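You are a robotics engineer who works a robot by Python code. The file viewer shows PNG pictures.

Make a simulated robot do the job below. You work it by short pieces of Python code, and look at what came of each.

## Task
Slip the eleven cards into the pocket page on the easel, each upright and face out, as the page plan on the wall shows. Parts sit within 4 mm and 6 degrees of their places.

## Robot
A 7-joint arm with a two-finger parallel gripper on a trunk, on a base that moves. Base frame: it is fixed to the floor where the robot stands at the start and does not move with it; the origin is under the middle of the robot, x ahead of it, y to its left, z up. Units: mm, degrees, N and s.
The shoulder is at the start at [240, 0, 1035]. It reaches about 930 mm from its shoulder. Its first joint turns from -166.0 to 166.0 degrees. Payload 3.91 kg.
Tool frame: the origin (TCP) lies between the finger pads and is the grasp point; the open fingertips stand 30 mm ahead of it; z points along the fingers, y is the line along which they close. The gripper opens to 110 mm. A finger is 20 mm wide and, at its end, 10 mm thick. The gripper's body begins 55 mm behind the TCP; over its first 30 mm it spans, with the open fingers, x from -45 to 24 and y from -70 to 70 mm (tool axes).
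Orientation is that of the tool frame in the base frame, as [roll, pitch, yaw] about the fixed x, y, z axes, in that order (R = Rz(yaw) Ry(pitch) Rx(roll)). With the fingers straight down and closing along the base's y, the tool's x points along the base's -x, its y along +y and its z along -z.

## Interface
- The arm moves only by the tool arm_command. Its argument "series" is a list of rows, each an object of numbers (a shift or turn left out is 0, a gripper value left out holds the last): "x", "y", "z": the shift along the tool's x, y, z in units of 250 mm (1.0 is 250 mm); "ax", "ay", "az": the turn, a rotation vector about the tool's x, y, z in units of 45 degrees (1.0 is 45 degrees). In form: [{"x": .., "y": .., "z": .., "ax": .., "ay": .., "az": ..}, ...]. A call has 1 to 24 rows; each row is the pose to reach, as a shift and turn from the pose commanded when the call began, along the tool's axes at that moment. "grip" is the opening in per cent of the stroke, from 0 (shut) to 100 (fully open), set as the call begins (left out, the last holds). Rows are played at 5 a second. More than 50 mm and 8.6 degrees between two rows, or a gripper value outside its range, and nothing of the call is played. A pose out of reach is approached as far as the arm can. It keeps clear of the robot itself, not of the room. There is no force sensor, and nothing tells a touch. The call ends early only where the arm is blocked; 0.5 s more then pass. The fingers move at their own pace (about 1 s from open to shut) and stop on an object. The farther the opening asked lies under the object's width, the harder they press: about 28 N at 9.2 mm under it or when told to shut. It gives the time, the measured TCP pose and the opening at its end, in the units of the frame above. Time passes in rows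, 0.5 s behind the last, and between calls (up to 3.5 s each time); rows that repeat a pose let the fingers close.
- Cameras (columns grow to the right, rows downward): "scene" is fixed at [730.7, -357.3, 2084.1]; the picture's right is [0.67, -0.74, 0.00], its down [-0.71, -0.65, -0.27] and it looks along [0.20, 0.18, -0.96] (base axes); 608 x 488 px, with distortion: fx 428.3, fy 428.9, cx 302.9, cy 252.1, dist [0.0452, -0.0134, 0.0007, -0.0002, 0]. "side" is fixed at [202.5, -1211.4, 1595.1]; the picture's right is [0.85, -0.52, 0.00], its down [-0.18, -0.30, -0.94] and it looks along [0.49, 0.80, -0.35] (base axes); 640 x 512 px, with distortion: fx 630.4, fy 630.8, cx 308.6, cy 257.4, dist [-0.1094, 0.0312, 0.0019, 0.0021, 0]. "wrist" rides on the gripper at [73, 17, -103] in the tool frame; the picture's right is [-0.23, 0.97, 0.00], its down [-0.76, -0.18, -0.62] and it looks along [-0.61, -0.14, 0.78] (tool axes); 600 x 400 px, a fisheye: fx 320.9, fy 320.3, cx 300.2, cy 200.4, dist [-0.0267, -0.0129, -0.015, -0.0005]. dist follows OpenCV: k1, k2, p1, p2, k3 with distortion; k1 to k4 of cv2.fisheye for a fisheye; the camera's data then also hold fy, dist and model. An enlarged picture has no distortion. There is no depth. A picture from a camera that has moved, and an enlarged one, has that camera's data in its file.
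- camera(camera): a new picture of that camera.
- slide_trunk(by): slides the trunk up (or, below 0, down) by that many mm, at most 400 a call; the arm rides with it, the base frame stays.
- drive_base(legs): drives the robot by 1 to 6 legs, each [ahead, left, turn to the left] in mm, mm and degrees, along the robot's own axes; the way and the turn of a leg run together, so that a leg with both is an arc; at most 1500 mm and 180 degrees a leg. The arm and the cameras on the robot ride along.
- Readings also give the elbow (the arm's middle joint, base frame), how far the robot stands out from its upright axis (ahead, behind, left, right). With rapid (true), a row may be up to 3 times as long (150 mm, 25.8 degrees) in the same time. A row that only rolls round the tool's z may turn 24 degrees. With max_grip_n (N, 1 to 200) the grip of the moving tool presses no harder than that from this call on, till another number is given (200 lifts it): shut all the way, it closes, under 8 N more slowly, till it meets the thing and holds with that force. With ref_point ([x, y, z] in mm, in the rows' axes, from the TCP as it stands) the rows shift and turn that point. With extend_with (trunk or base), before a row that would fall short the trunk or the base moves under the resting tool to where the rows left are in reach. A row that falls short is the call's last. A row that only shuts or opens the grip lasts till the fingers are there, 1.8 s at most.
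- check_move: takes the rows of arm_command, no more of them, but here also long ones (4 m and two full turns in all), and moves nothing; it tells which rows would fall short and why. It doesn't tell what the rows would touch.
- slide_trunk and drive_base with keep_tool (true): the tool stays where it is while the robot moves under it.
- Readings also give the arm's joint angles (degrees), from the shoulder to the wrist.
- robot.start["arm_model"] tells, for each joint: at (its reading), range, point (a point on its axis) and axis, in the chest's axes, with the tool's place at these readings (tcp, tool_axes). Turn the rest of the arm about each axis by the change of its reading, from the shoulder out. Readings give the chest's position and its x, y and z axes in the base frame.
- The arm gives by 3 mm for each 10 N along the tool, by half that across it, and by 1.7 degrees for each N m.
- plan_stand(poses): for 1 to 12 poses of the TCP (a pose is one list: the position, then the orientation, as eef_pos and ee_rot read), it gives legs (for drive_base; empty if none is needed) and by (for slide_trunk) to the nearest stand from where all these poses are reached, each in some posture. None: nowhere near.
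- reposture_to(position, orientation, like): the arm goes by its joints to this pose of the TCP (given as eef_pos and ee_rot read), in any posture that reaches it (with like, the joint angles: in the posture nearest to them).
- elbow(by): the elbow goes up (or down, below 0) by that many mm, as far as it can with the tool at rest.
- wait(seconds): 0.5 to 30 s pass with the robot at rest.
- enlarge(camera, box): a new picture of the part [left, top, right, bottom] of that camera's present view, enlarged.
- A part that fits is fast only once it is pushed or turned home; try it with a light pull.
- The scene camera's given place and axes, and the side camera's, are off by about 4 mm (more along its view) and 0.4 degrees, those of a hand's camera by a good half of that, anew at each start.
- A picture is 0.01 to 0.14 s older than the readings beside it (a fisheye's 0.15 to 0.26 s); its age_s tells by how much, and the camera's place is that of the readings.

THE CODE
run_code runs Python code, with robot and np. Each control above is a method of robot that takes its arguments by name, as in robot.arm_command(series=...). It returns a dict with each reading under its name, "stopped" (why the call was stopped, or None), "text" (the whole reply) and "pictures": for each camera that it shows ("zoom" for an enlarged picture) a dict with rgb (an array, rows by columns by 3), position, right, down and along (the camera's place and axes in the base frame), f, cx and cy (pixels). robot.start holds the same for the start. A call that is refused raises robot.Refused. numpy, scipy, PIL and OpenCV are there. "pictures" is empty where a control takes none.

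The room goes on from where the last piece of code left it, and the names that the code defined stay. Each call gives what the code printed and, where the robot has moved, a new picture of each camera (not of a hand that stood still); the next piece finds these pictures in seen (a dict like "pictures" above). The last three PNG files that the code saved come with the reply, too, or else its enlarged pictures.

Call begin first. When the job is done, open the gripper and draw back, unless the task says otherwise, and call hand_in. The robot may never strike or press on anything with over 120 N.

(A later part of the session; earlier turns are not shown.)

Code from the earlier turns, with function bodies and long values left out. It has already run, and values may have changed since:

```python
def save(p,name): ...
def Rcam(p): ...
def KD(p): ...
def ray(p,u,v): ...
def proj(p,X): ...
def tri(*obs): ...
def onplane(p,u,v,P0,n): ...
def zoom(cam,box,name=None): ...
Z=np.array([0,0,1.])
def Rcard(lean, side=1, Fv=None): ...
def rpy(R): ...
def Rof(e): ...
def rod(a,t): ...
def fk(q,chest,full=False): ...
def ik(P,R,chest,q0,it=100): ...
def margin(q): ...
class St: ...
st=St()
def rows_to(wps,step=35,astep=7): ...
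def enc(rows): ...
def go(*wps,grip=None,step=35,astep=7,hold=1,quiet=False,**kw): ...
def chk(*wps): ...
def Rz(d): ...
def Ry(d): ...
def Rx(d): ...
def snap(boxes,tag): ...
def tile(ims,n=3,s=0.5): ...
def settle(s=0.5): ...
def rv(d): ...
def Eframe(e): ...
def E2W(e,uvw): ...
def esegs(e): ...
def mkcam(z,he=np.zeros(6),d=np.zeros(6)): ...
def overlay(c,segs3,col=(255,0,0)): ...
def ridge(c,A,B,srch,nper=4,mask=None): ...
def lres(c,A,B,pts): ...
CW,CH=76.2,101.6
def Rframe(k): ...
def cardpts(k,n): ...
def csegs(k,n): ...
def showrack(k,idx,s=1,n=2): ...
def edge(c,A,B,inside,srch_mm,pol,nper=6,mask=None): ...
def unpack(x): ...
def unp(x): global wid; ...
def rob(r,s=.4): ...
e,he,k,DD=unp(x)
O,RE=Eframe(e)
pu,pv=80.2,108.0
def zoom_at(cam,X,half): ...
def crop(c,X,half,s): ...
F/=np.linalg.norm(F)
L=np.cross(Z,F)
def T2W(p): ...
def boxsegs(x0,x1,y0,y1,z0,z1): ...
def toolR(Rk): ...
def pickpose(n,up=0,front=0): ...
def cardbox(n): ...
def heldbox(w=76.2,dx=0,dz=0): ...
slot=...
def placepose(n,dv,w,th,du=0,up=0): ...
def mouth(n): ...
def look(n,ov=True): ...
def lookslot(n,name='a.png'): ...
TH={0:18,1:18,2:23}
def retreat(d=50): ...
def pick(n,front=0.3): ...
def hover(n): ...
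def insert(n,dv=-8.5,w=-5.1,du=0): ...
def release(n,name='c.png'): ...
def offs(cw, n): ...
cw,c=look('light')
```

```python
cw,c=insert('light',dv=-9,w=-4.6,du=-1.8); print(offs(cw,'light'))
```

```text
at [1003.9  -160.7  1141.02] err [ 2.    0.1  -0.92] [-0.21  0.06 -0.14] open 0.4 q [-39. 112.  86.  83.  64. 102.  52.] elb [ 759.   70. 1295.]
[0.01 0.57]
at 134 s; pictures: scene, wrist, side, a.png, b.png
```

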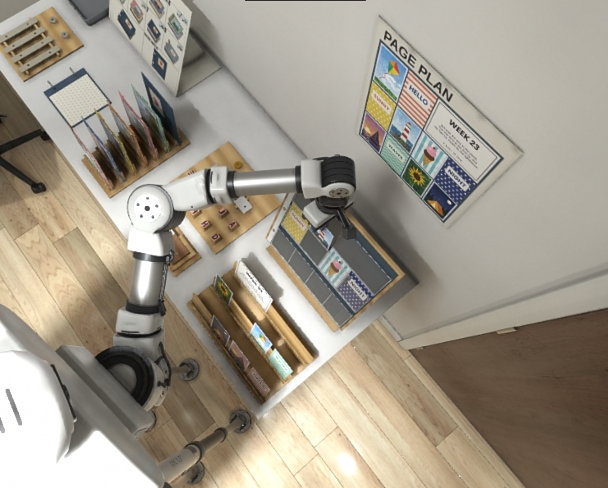

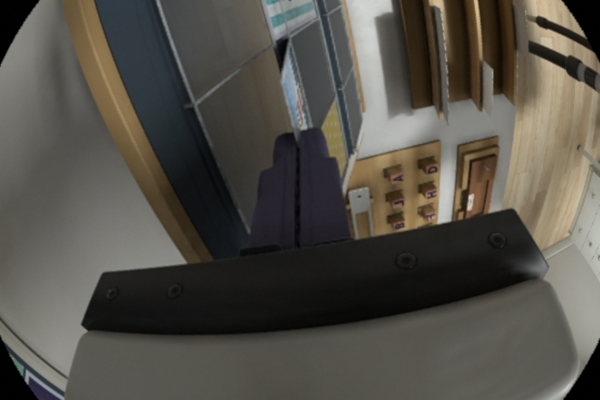

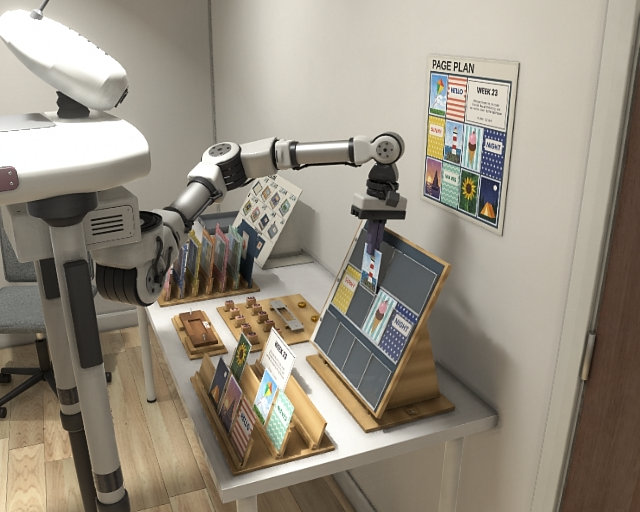

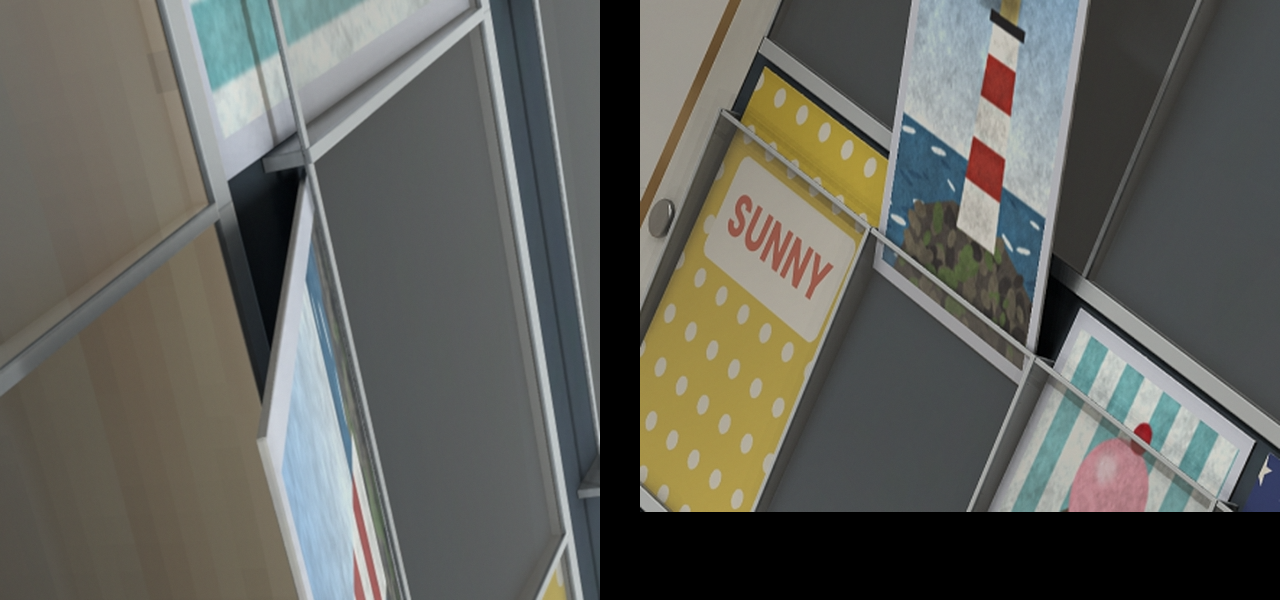

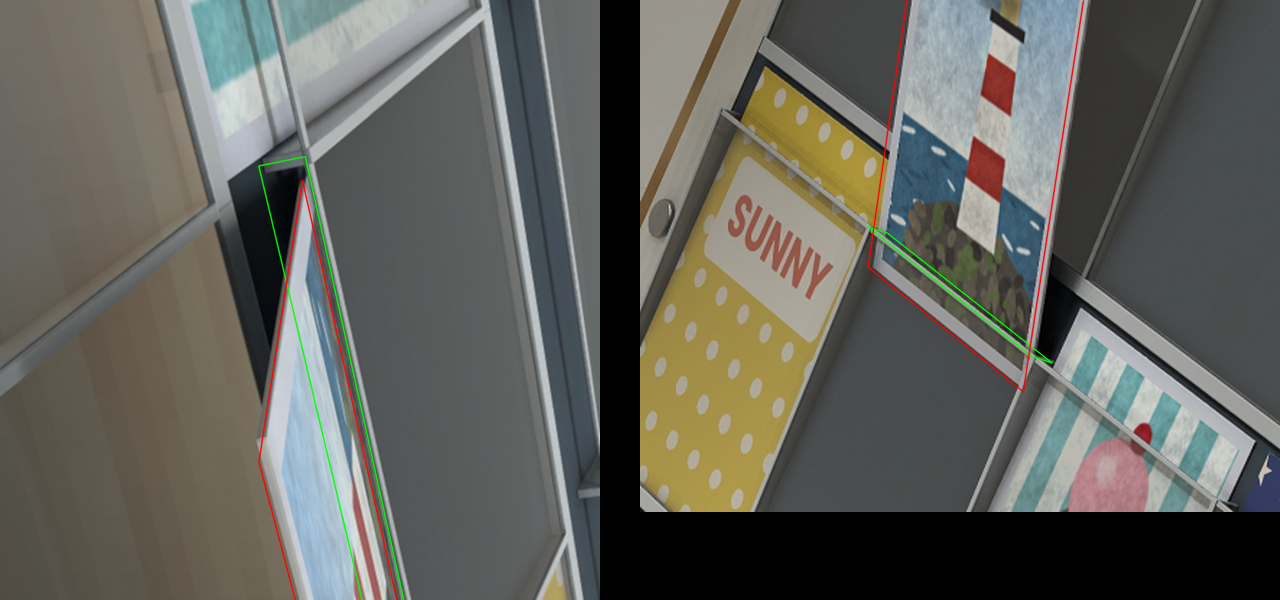

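```python
release('light')
TH[2]=23.5
retreat(); pick('flower')
n='flower'; th=TH[2]
chk(placepose(n,15,40,th),placepose(n,-8,-5,th))
go(placepose(n,15,40,th),step=25,astep=5); go(placepose(n,7,3,th),step=8); settle()
cw,c=look(n); print(offs(cw,n))
c2=zoom_at('side',T2W((0,-40,-55)),45); save(c2,'b.png')
```

```text
at [754.66 -27.41 926.85] err [ 0.44 -0.39  0.25] [-0.04  0.08 -0.13] open 13.2 q [-76.  99. 100. 133.  76.  91.  45.] elb [ 598.  227. 1203.]
grip 0.1
every row is in reach
at [ 904.94 -227.94 1084.5 ] err [ 0.16 -0.86  0.8 ] [ 0.07 -0.08  0.16] open 0.1 q [-43. 110.  83. 111.  68.  91.  30.] elb [ 751.   93. 1278.]
at [ 934.72 -232.68 1061.63] err [2.18 0.08 0.07] [-0.03 -0.07  0.16] open 0.1 q [-40. 107.  86. 106.  71.  90.  33.] elb [ 764.   83. 1263.]
[0.01 1.1 ]
at 155 s; pictures: scene, wrist, side, c.png, a.png, b.png
```

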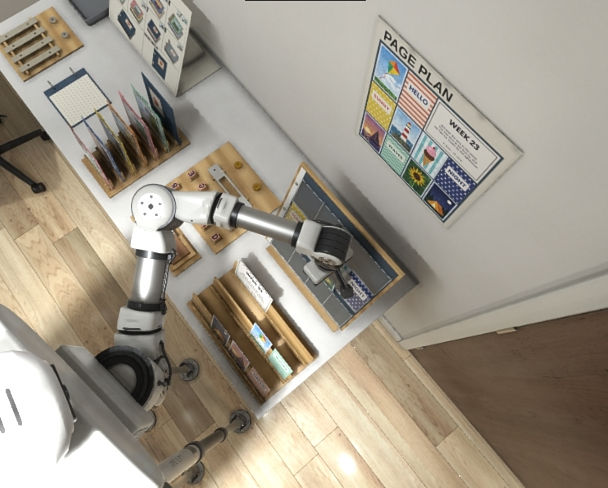

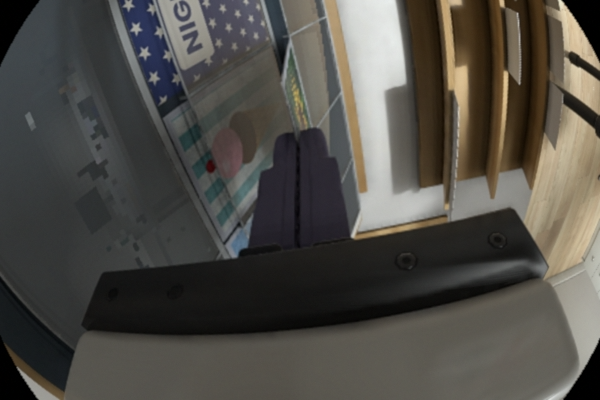

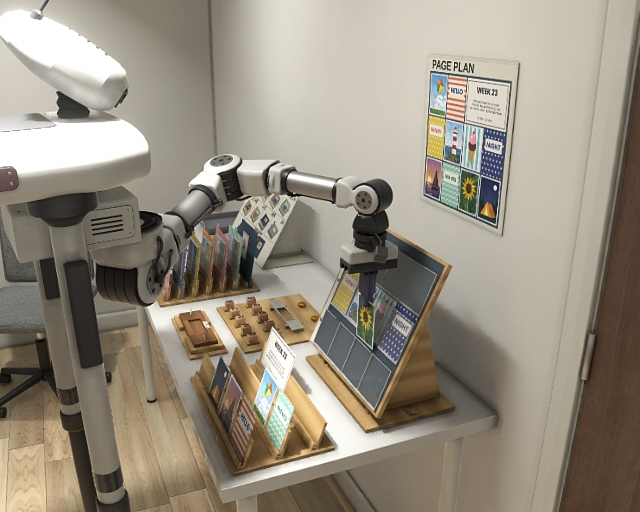

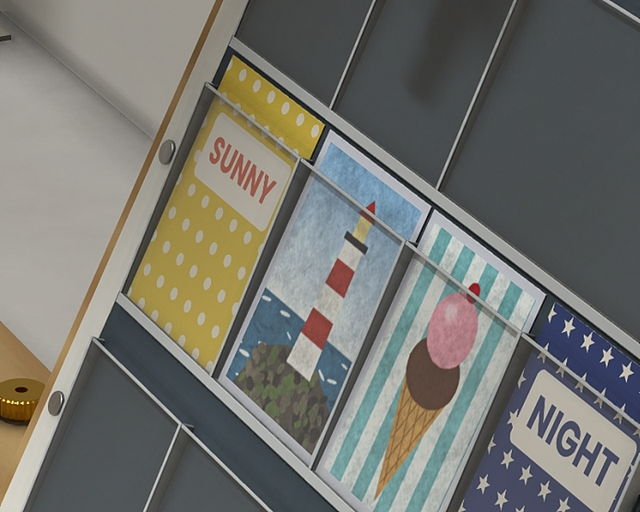

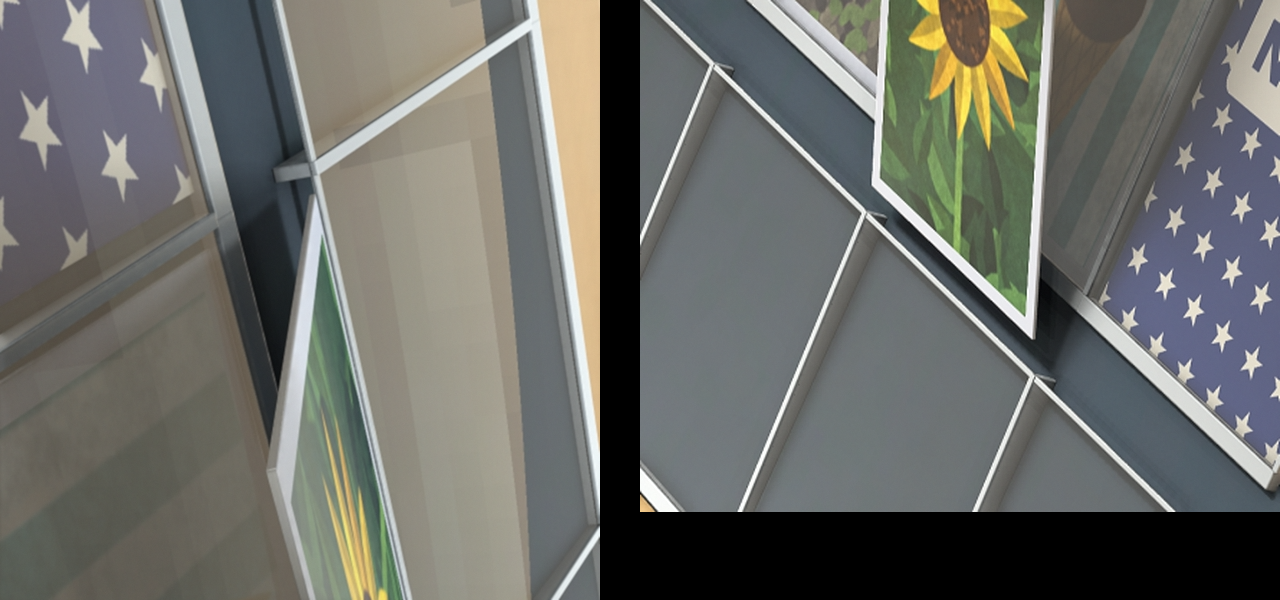

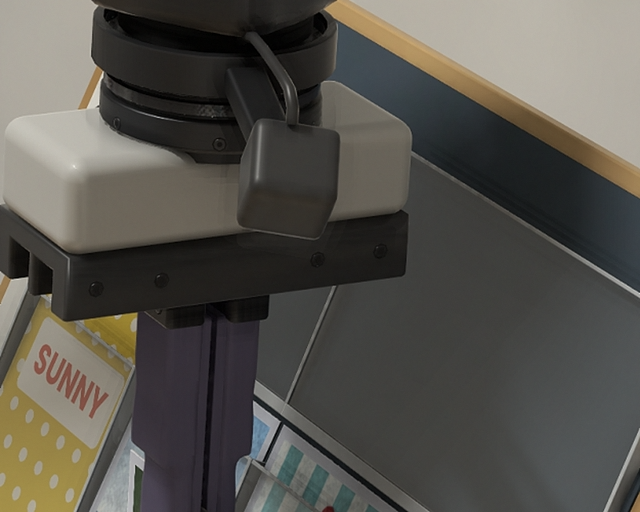

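```python
go(placepose(n,5,-3.6,th,du=-0.6),step=2.5); settle(); cw,c=look(n); print(offs(cw,n))
```

```text
at [ 939.89 -232.9  1057.03] err [ 0.81 -1.8   0.37] [-0.03 -0.07  0.16] open 0.1 q [-39. 107.  87. 105.  72.  89.  33.] elb [ 769.   80. 1263.]
[-0.84  0.74]
at 157 s; pictures: scene, wrist, side, a.png, b.png
```

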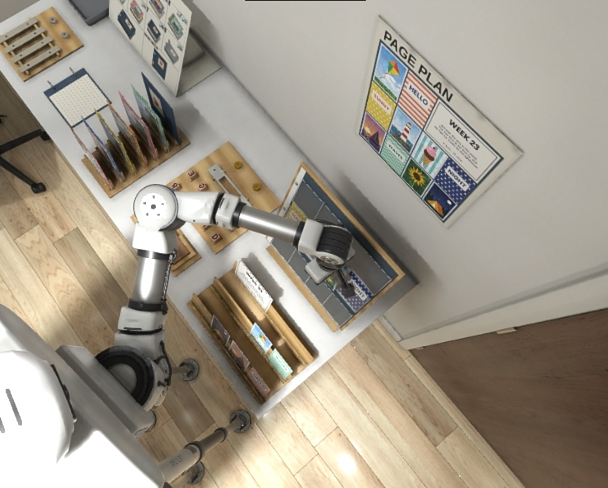

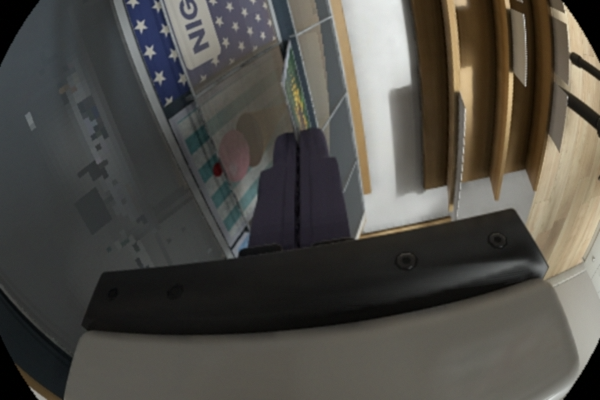

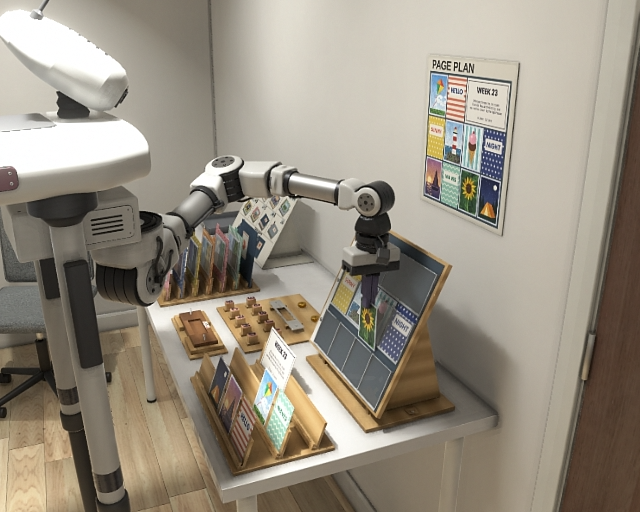

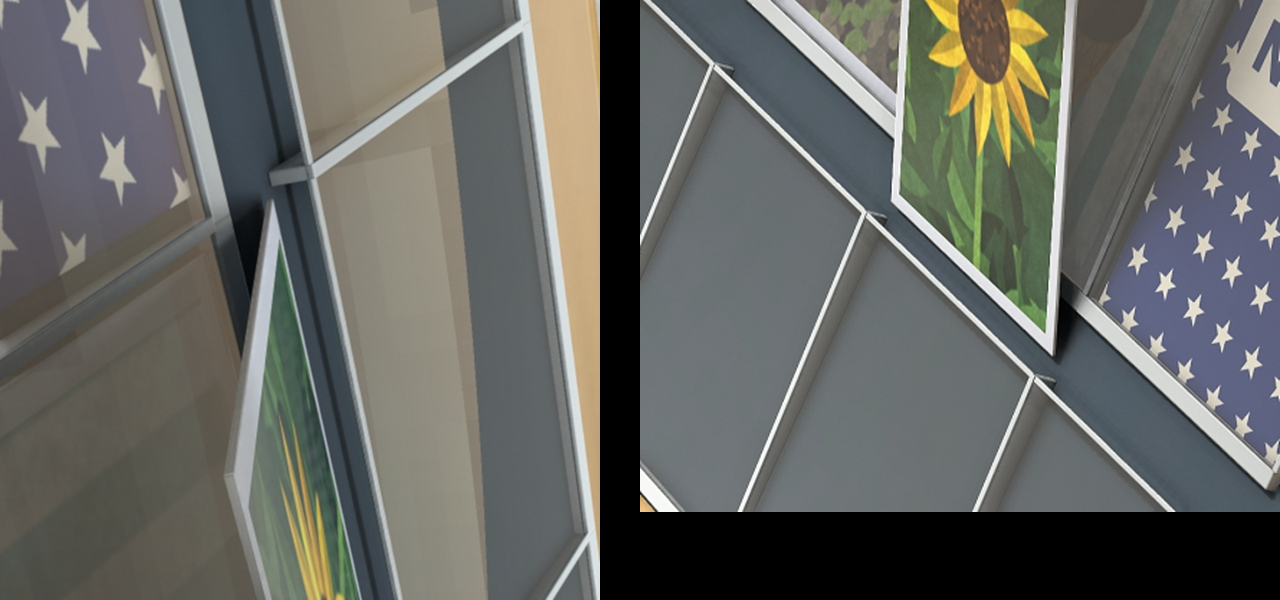

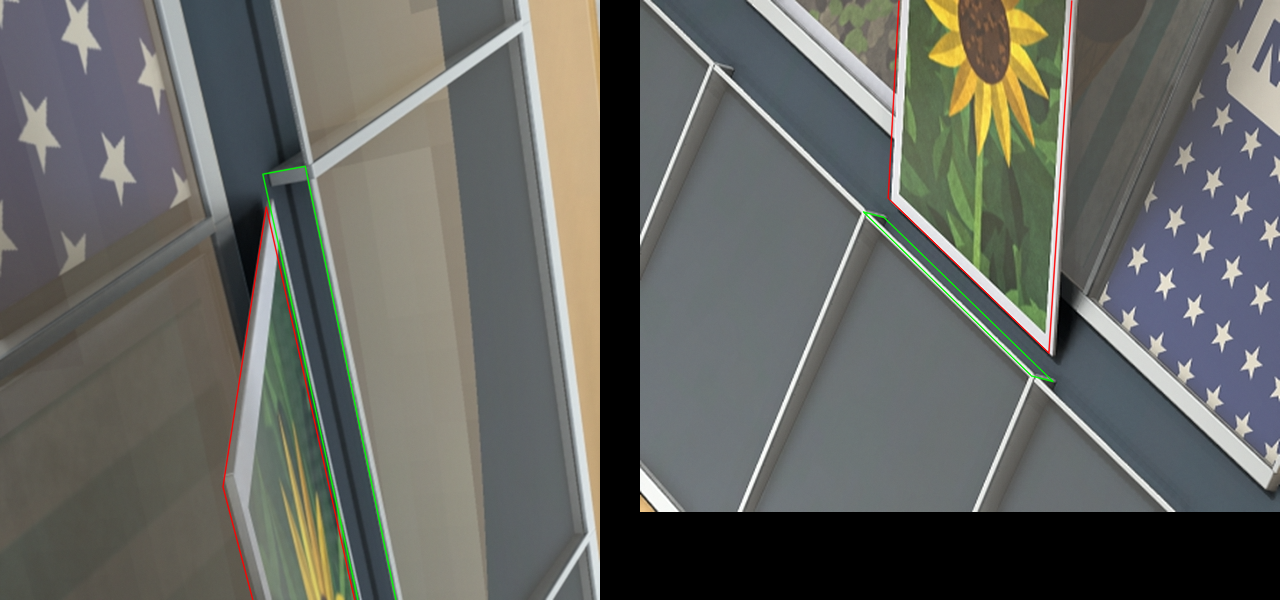

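```python
cw,c=insert(n,dv=-6.5,w=-4.5,du=-1.3); print(offs(cw,n))
```

```text
at [ 936.02 -231.57 1046.23] err [ 0.88 -1.13  0.17] [-0.04 -0.16  0.16] open 0.1 q [-40. 106.  88. 106.  72.  88.  32.] elb [ 770.   85. 1257.]
[-0.27  0.79]
at 159 s; pictures: scene, wrist, side, a.png, b.png
```

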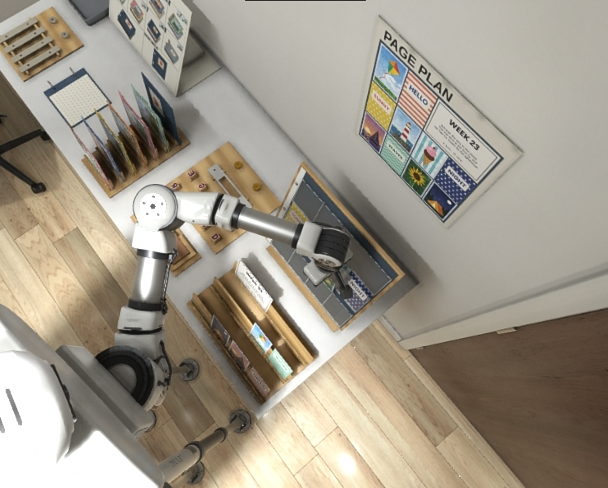

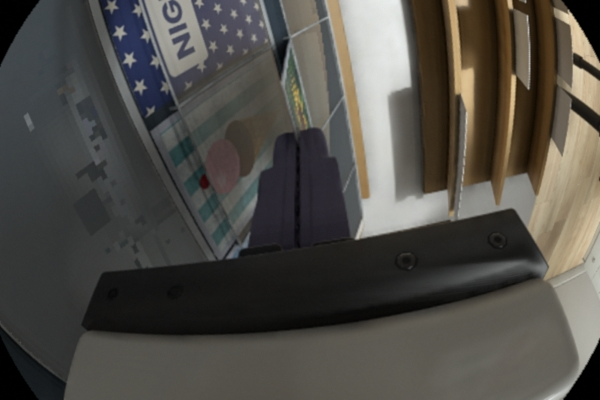

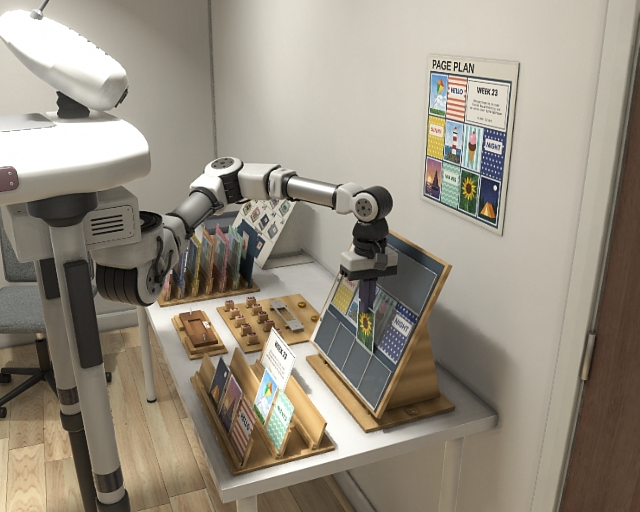

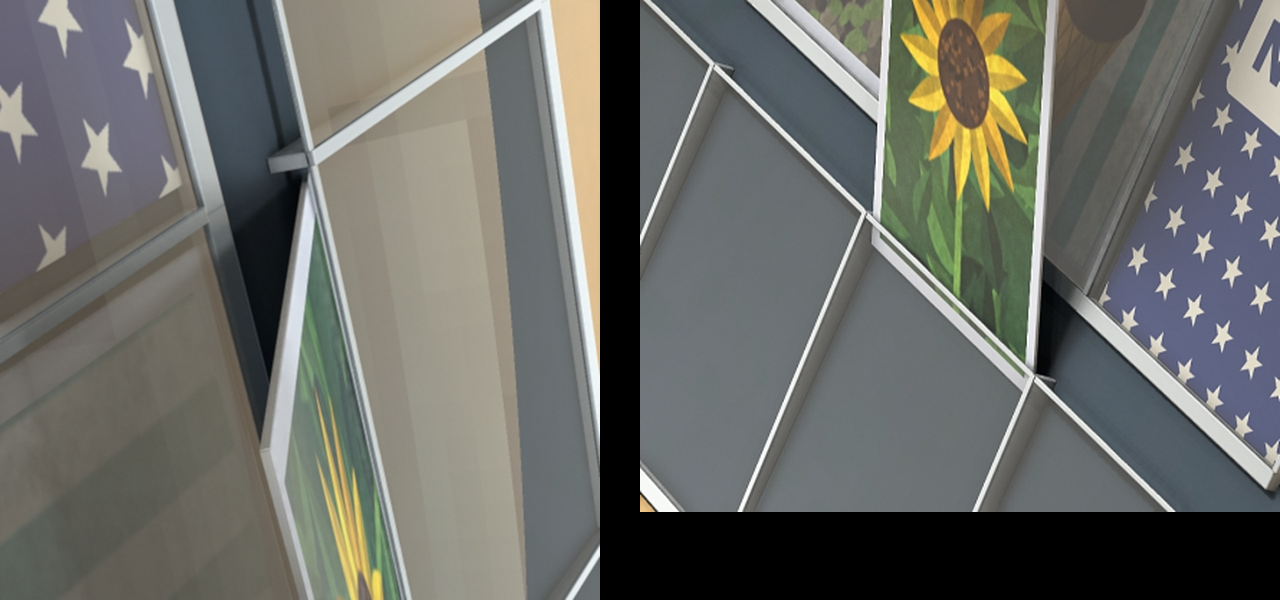

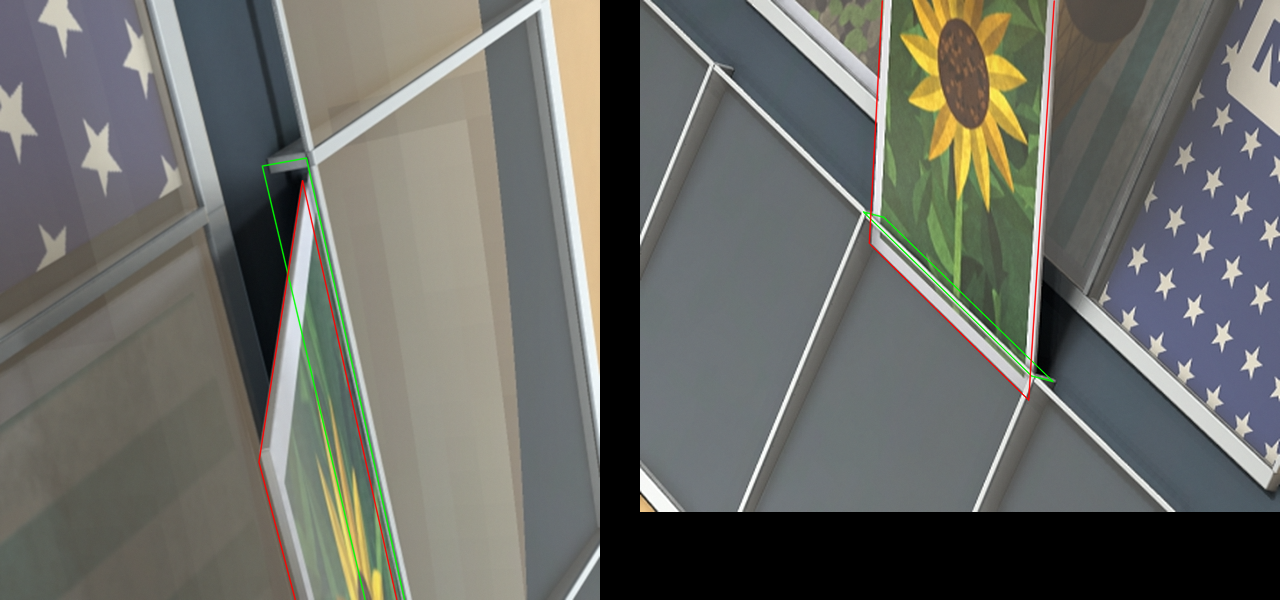

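```python
c=release(n)
```

```text
at 161 s; pictures: scene, wrist, side, c.png
```

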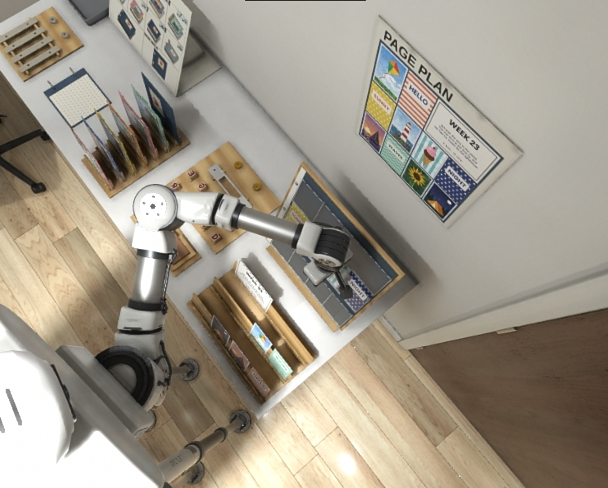

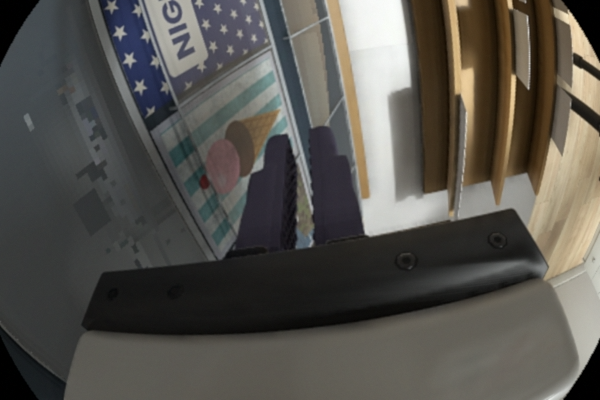

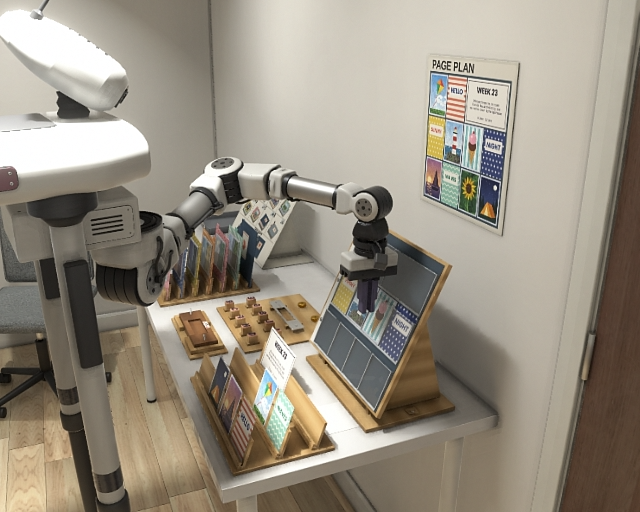

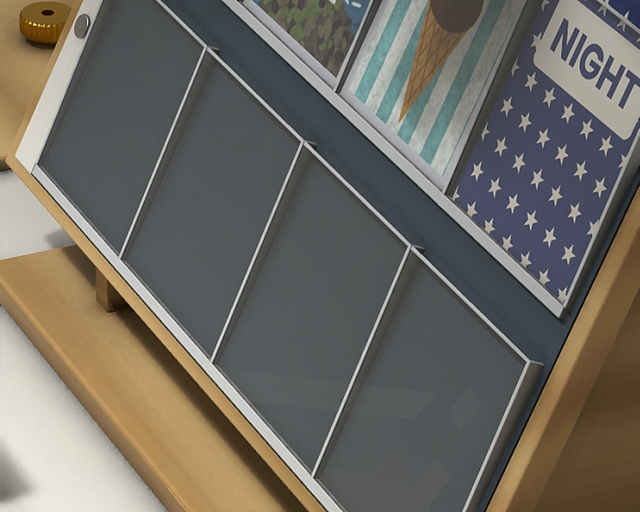

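```python
zoom('side',[280,310,500,470],'a.png'); zoom('scene',[220,200,440,420],'b.png'); zoom('wrist',[200,0,560,240],'c.png'); print(st.last['text'])
```

```text
clock: 161.3
eef_pos: [936.8, -232.7, 1046.5]
ee_rot: [178.6, 0.0, -98.9]
opening: 8.2
joint angles: [-39.6, 106.4, 87.7, 106.3, 72.5, 88.3, 32.4]
elbow: [769.9, 84.7, 1256.7]
trunk travel left (down, up): [-670.0, 13.0]
robot x, y, heading: [243.5, -108.2, 0.3]
stands out: [758.0, 340.0, 340.0, 340.0]
chest position: [380.6, -109.5, 1154.6]
chest axes: [[1.0, 0.0037, 0.0], [-0.0037, 1.0, 0.0], [0.0, 0.0, 1.0]]
at 161 s; pictures: a.png, b.png, c.png
```

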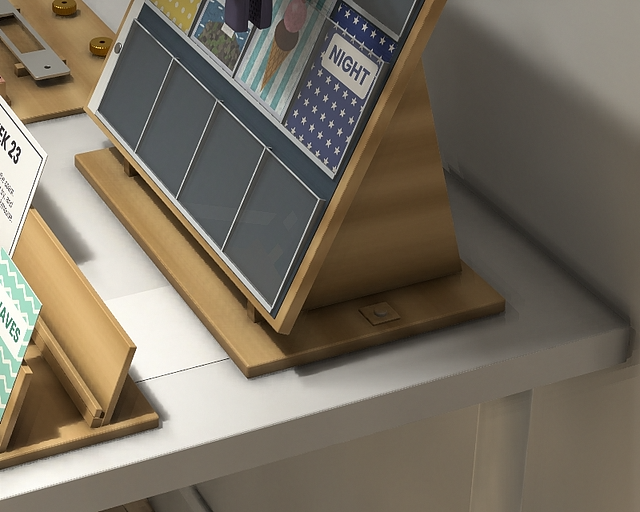

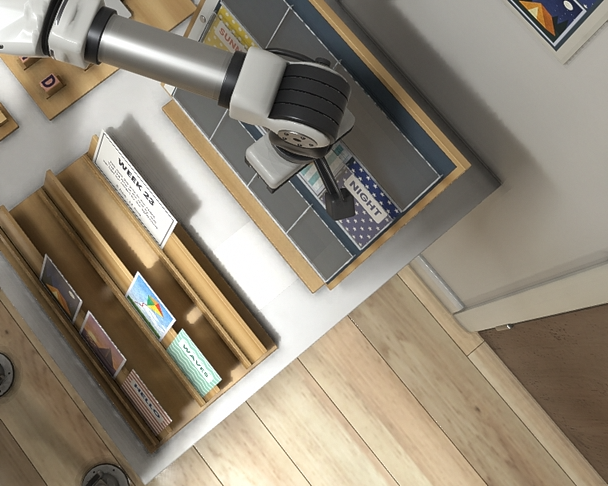

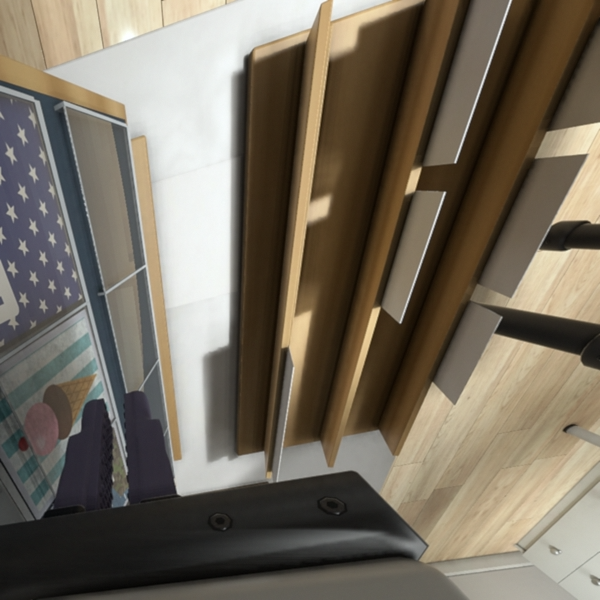

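```python
retreat(60)
go(((850,-290,1010),Rcard(0,-1)),grip=60,step=25); settle()
cw=zoom_at('wrist',np.array([835,-270,793.]),75); c=zoom_at('side',np.array([835,-260,793.]),45); c3=zoom_at('scene',np.array([835,-260,793.]),45)
save(cw,'a.png'); save(c,'b.png'); save(c3,'c.png')
```

```text
at [ 850. -290. 1010.] err [ 2.9  0.5 -1.2] [-0.08  0.11  0.16] open 66.1 q [-35. 107.  90. 120.  75.  82.  15.] elb [ 781.   62. 1258.]
at 164 s; pictures: scene, wrist, side, a.png, b.png, c.png
```

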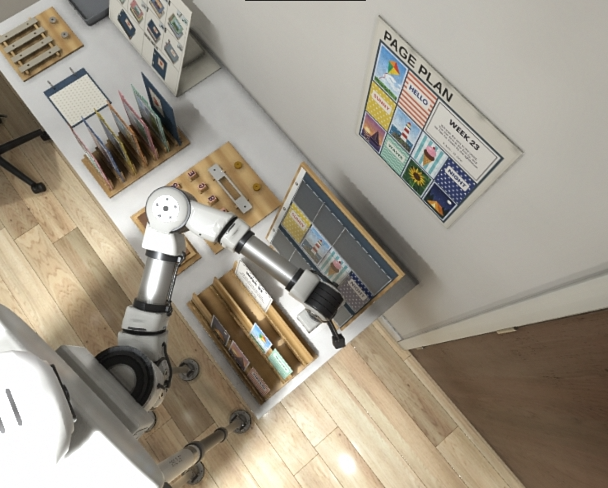

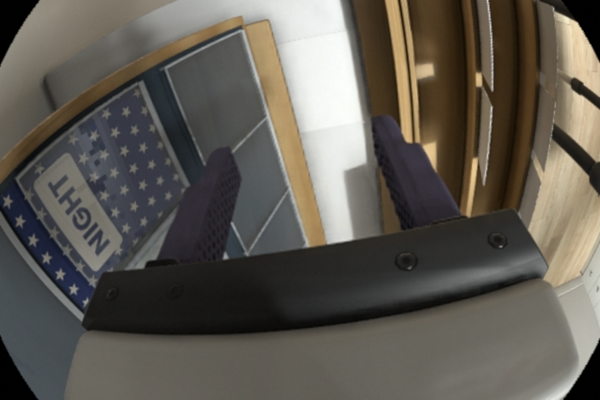

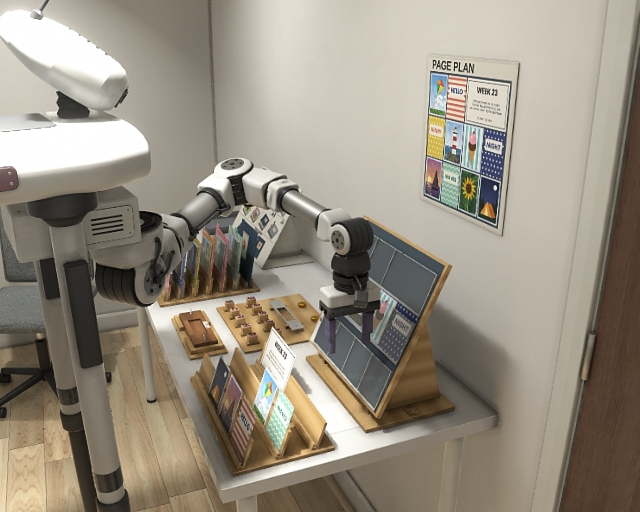

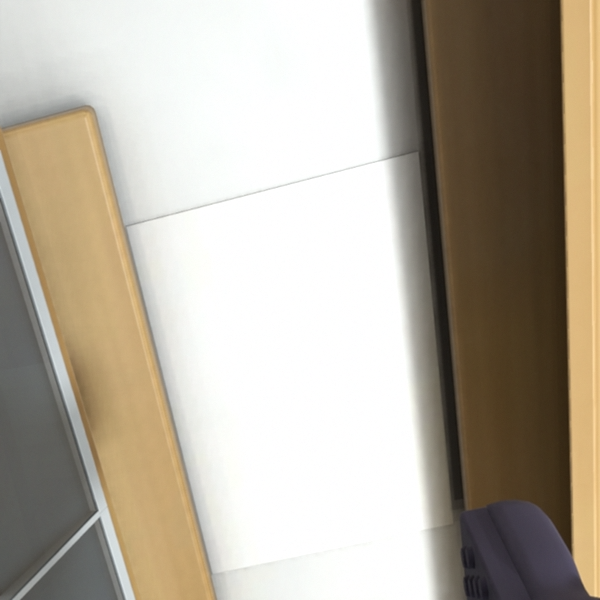

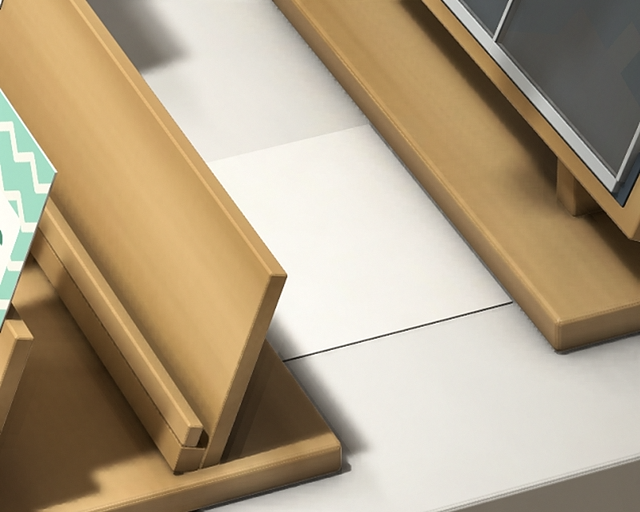

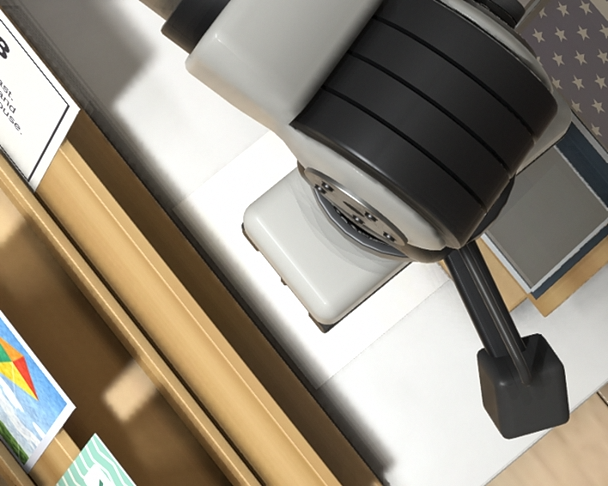

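```python
U=-L
def FU(X): return np.array([X@F,X@U,X[2]])
def W(f_,u_,z_): return F*f_+U*u_+Z*z_
X,er=tri((cw,127,226),(c,513,302)); print(X,er)
X,er=tri((cw,418,152),(c3,317,389)); print(X,er)
X,er=tri((cw,452,526),(c3,172,213)); print(X,er)
X,er=tri((cw,91,107),(c,558,322)); print('easel base top corner',FU(X),er)
for zt in (792,794,796):
    print(zt)
    for uv in [(418,152),(127,226),(214,573),(452,526)]: print('  w',FU(onplane(cw,*uv,[0,0,zt],Z)))
    for uv in [(513,302),(286,361),(368,124),(210,161),(558,352),(342,472),(640,458),(445,512)]: print('  s',uv,FU(onplane(c,*uv,[0,0,zt],Z)))
    for uv in [(317,389),(172,213),(447,278),(385,487)]: print('  c',FU(onplane(c3,*uv,[0,0,zt],Z)))
print(FU(O),FU(cardpts(k,'ice')[0]))
```

```text
[ 865.36 -315.05  799.99] [0.7, 0.7]
[ 790.51 -303.72  806.14] [0.2, 0.2]
[ 805.66 -204.73  805.59] [1.2, 1.2]
easel base top corner [904.38 202.97 811.56] [0.7, 0.7]
792
  w [826.68 172.99 792.  ]
  w [904.42 173.24 792.  ]
  w [904.26  69.04 792.  ]
  w [827.1   68.08 792.  ]
  s (513, 302) [910.03 165.23 792.  ]
  s (286, 361) [834.97 165.55 792.  ]
  s (368, 124) [909.65  62.19 792.  ]
  s (210, 161) [854.49  61.92 792.  ]
  s (558, 352) [911.3  192.36 792.  ]
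  s (342, 472) [828.91 218.6  792.  ]
  s (640, 458) [910.31 245.4  792.  ]
  s (445, 512) [848.34 245.64 792.  ]
  c [829.03 174.88 792.  ]
  c [827.39  74.11 792.  ]
  c [904.52 173.69 792.  ]
  c [825.61 226.08 792.  ]
794
  w [826.95 173.32 794.  ]
  w [904.2  173.56 794.  ]
  w [904.05  70.02 794.  ]
  w [827.37  69.06 794.  ]
  s (513, 302) [908.72 167.71 794.  ]
  s (286, 361) [833.85 168.03 794.  ]
  s (368, 124) [908.35  64.93 794.  ]
  s (210, 161) [853.32  64.66 794.  ]
  s (558, 352) [909.99 194.78 794.  ]
  s (342, 472) [827.8  220.95 794.  ]
  s (640, 458) [909.   247.69 794.  ]
  s (445, 512) [847.19 247.92 794.  ]
  c [828.94 174.98 794.  ]
  c [827.3   74.36 794.  ]
  c [904.32 173.79 794.  ]
  c [825.52 226.1  794.  ]
796
  w [827.21 173.65 796.  ]
  w [903.98 173.89 796.  ]
  w [903.83  70.99 796.  ]
  w [827.63  70.04 796.  ]
  s (513, 302) [907.42 170.19 796.  ]
  s (286, 361) [832.74 170.52 796.  ]
  s (368, 124) [907.04  67.67 796.  ]
  s (210, 161) [852.15  67.4  796.  ]
  s (558, 352) [908.68 197.19 796.  ]
  s (342, 472) [826.7 223.3 796. ]
  s (640, 458) [907.69 249.97 796.  ]
  s (445, 512) [846.03 250.2  796.  ]
  c [828.85 175.08 796.  ]
  c [827.21  74.62 796.  ]
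  c [904.11 173.89 796.  ]
  c [825.43 226.12 796.  ]
[1002.04   42.49 1034.38] [819.26 175.96 911.96]
at 164 s; pictures: none, as the robot has not moved
```

```python
BETA=15.;PP=5.;EOV=25.
def edgeTool(T,Rk,beta=None):
    b=np.radians(BETA if beta is None else beta); r_,t_,n_=Rk.T
    z_=-t_*np.cos(b)-n_*np.sin(b); x_=n_*np.cos(b)-t_*np.sin(b); R=np.array([x_,np.cross(z_,x_),z_]).T
    return T-t_*EOV-n_*PP-R@np.array([-10,0,30.]),R
def epick(n,up=0,du=0,front=0.3):
    T,Rk=cardpts(k,n); return edgeTool(T+Rk@[du,up,front],Rk)
def cardAt(n,dv,w,th,du=0):
    i,j=slot[n]; B=E2W(e,np.array([j*pu+du,(1-i)*pv+dv,w])); t=np.radians(th)
    upv=RE[:,1]*np.cos(t)+RE[:,2]*np.sin(t); Rk=np.array([RE[:,0],upv,np.cross(RE[:,0],upv)]).T
    return B+upv*CH,Rk
def eplace(n,dv,w,th,du=0): return edgeTool(*cardAt(n,dv,w,th,du))
chk(epick('waves',120),epick('waves',40),epick('waves'),epick('waves',135),eplace('waves',15,40,12),eplace('waves',-20,-5,9))
chk(epick('kite',120),epick('kite'),epick('kite',135),eplace('kite',15,40,12),eplace('kite',5,-5,12),eplace('kite',-20,-5,9))
chk(epick('hello',120),epick('hello'))
chk(epick('boat',120),epick('boat'))
chk(epick('tent',120),epick('tent'))
```

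```text
every row is in reach
would fall short: row 2 (row 2: joint 4 at its end (1 is at the shoulder); short by 10.0 mm and 0.0 degrees; another posture of the arm reaches the last pose; with extend_with the robot looks for a place from which the rows are in reach)
would fall short: row 2 (row 2: joint 4 at its end (1 is at the shoulder); short by 105.0 mm and 0.0 degrees; the last pose is in reach with the trunk moved by -200.0 mm; with extend_with the robot looks for a place from which the rows are in reach)
would fall short: row 1, 2 (row 1: joint 4 at its end (1 is at the shoulder); short by 32.0 mm and 13.0 degrees; the last pose is in reach with the trunk moved by -250.0 mm; with extend_with the robot looks for a place from which the rows are in reach)
would fall short: row 1, 2 (row 1: joint 4 at its end (1 is at the shoulder); short by 50.0 mm and 18.0 degrees; the last pose is in reach with the trunk moved by -250.0 mm; with extend_with the robot looks for a place from which the rows are in reach)
at 164 s; pictures: scene, wrist, side
```

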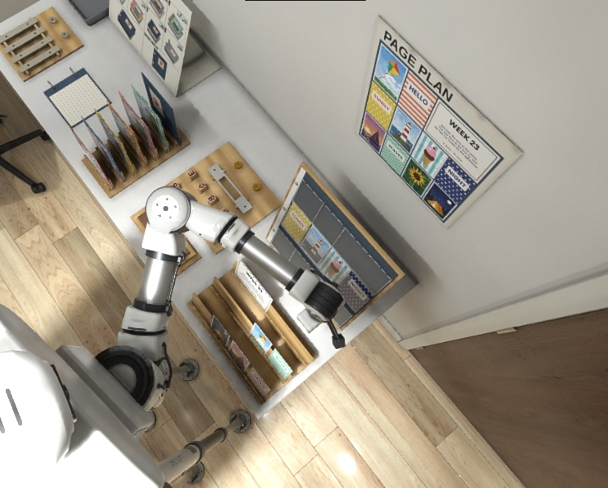

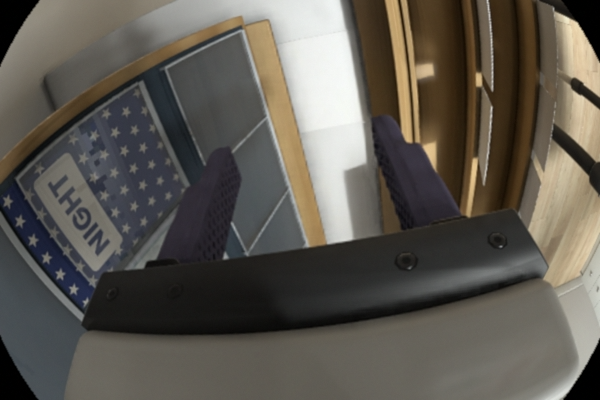

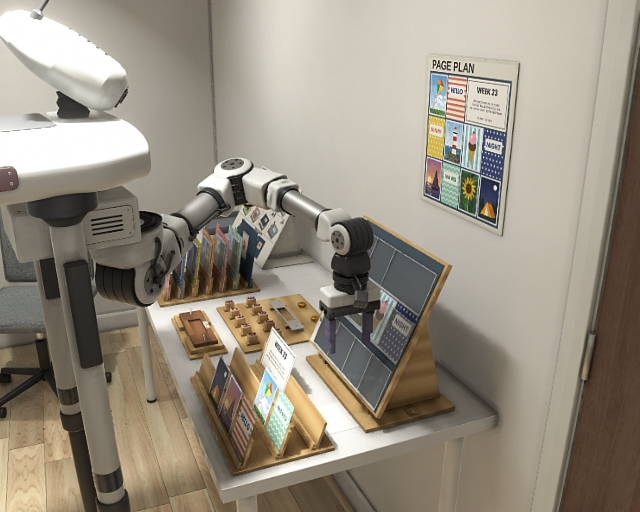

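```python
n='waves'
go(epick(n,120),grip=72.7,step=25,astep=7); go(epick(n,33),step=20); r=settle(); print(r['opening'])
def fingersegs(op):
    return boxsegs(-10,10,op/2,op/2+10,0,30)+boxsegs(-10,10,-op/2-10,-op/2,0,30)
def lookpick(n,op=80):
    T,Rk=cardpts(k,n)
    cw=zoom_at('wrist',T,150); c=zoom_at('side',T-Rk[:,1]*15,40)
    save(tile([cw,c],2,1),'a.png'); save(tile([overlay(cw,cardbox(n)),overlay(c,cardbox(n))],2,1),'b.png'); return cw,c
cw,c=lookpick(n)
```

```text
at [ 736.58 -295.57 1030.37] err [0.92 0.37 0.03] [-0.15  0.    0.19] open 80.1 q [-34.  99.  79. 134.  71.  91.  88.] elb [ 791.   60. 1216.]
at [ 707.15 -290.95  948.63] err [ 1.95 -0.85 -0.53] [-0.15  0.    0.29] open 80.1 q [-33.  94.  92. 141.  84.  85.  82.] elb [ 799.   58. 1178.]
80.1
at 169 s; pictures: scene, wrist, side, a.png, b.png
```

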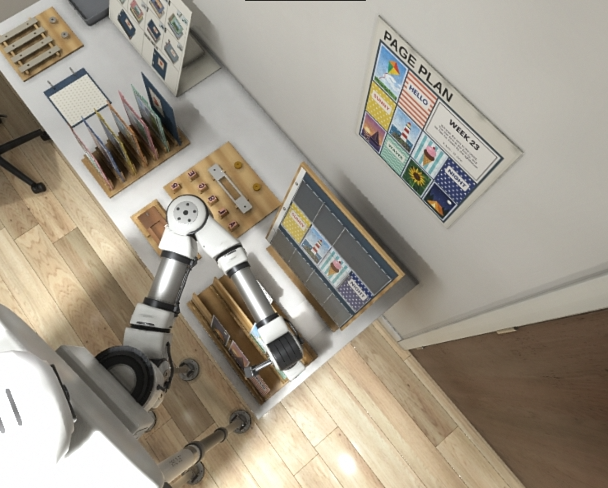

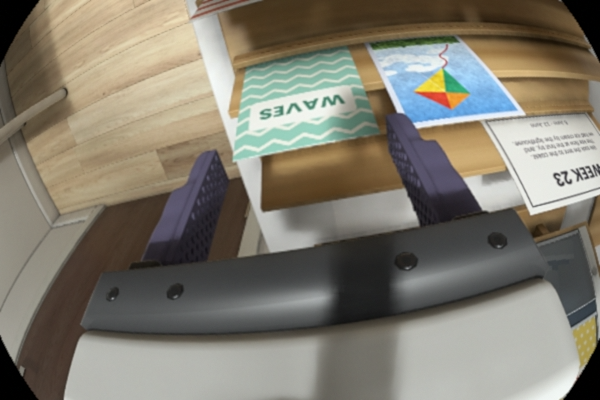

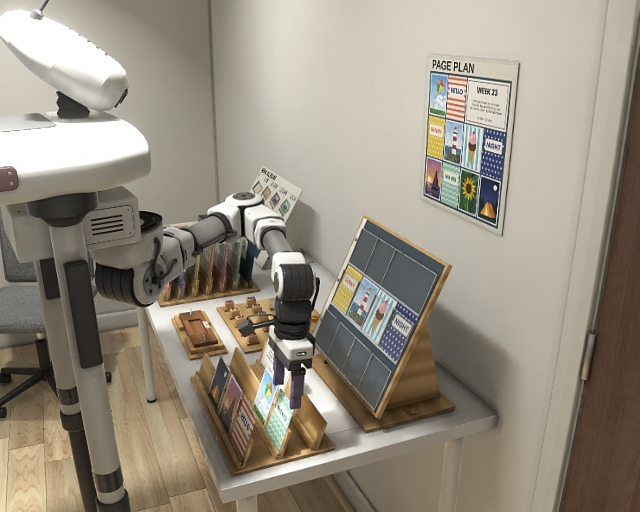

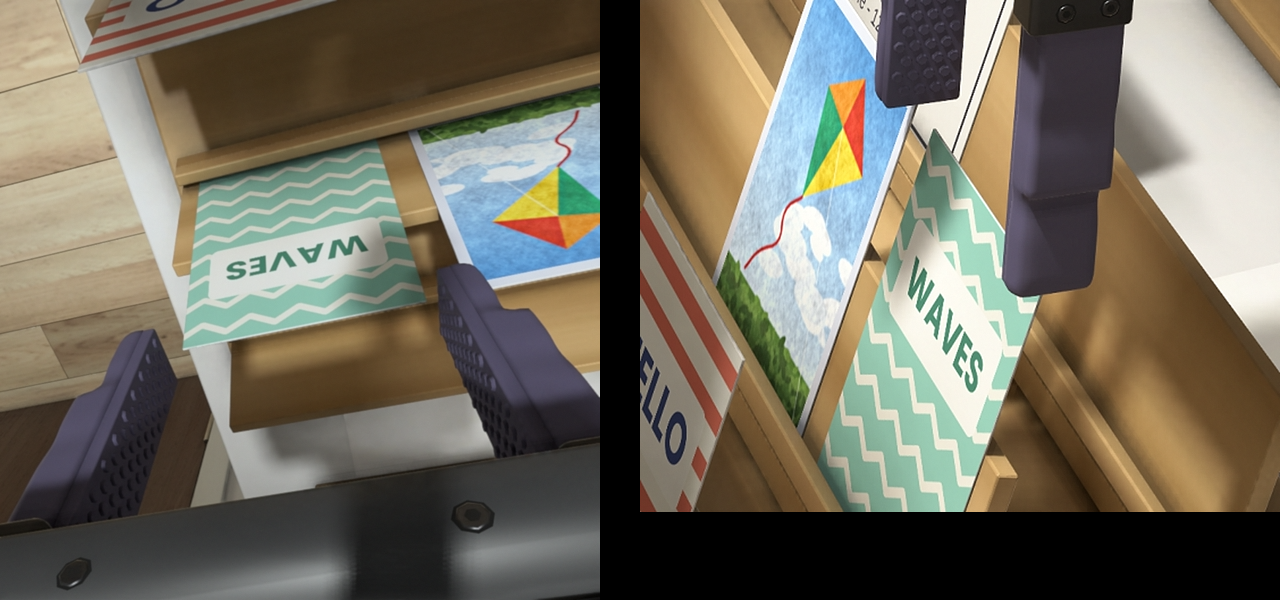

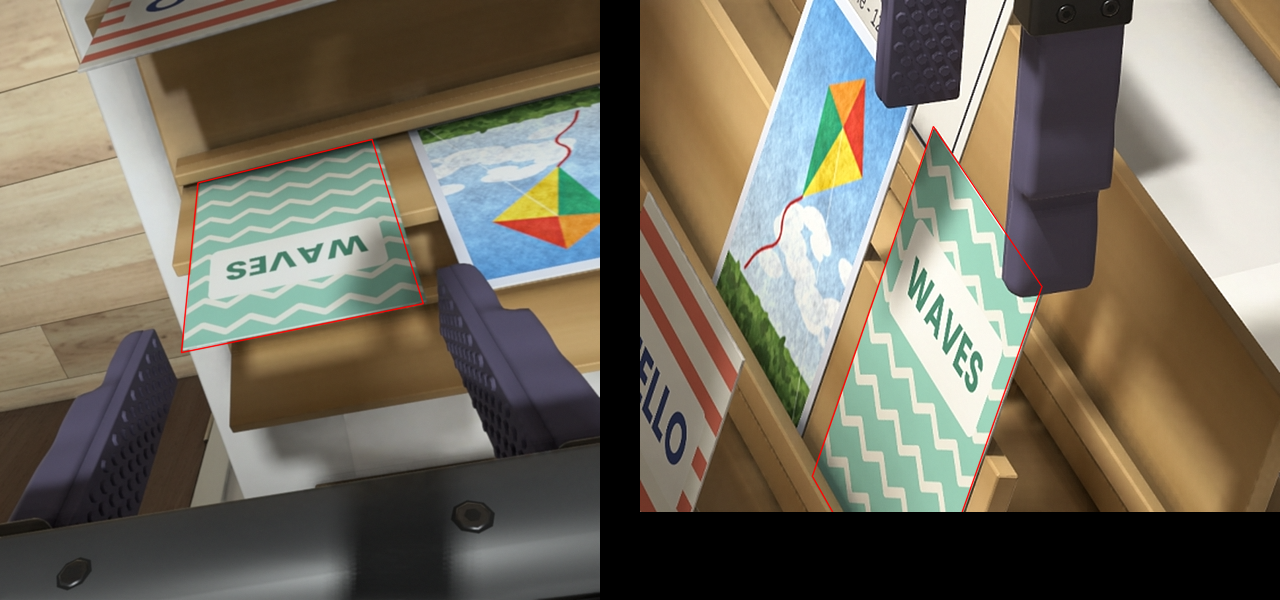

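```python
go(epick(n,25,du=-0.6),step=4,quiet=True); go(epick(n,0,du=-0.6),step=5); settle(); cw,c=lookpick(n)
```

```text
at [ 696.09 -288.6   917.62] err [ 2.11 -0.2   0.58] [-0.25  0.02  0.29] open 80.1 q [-33.  92.  97. 142.  89.  83.  80.] elb [ 800.   56. 1161.]
at 172 s; pictures: scene, wrist, side, a.png, b.png
```

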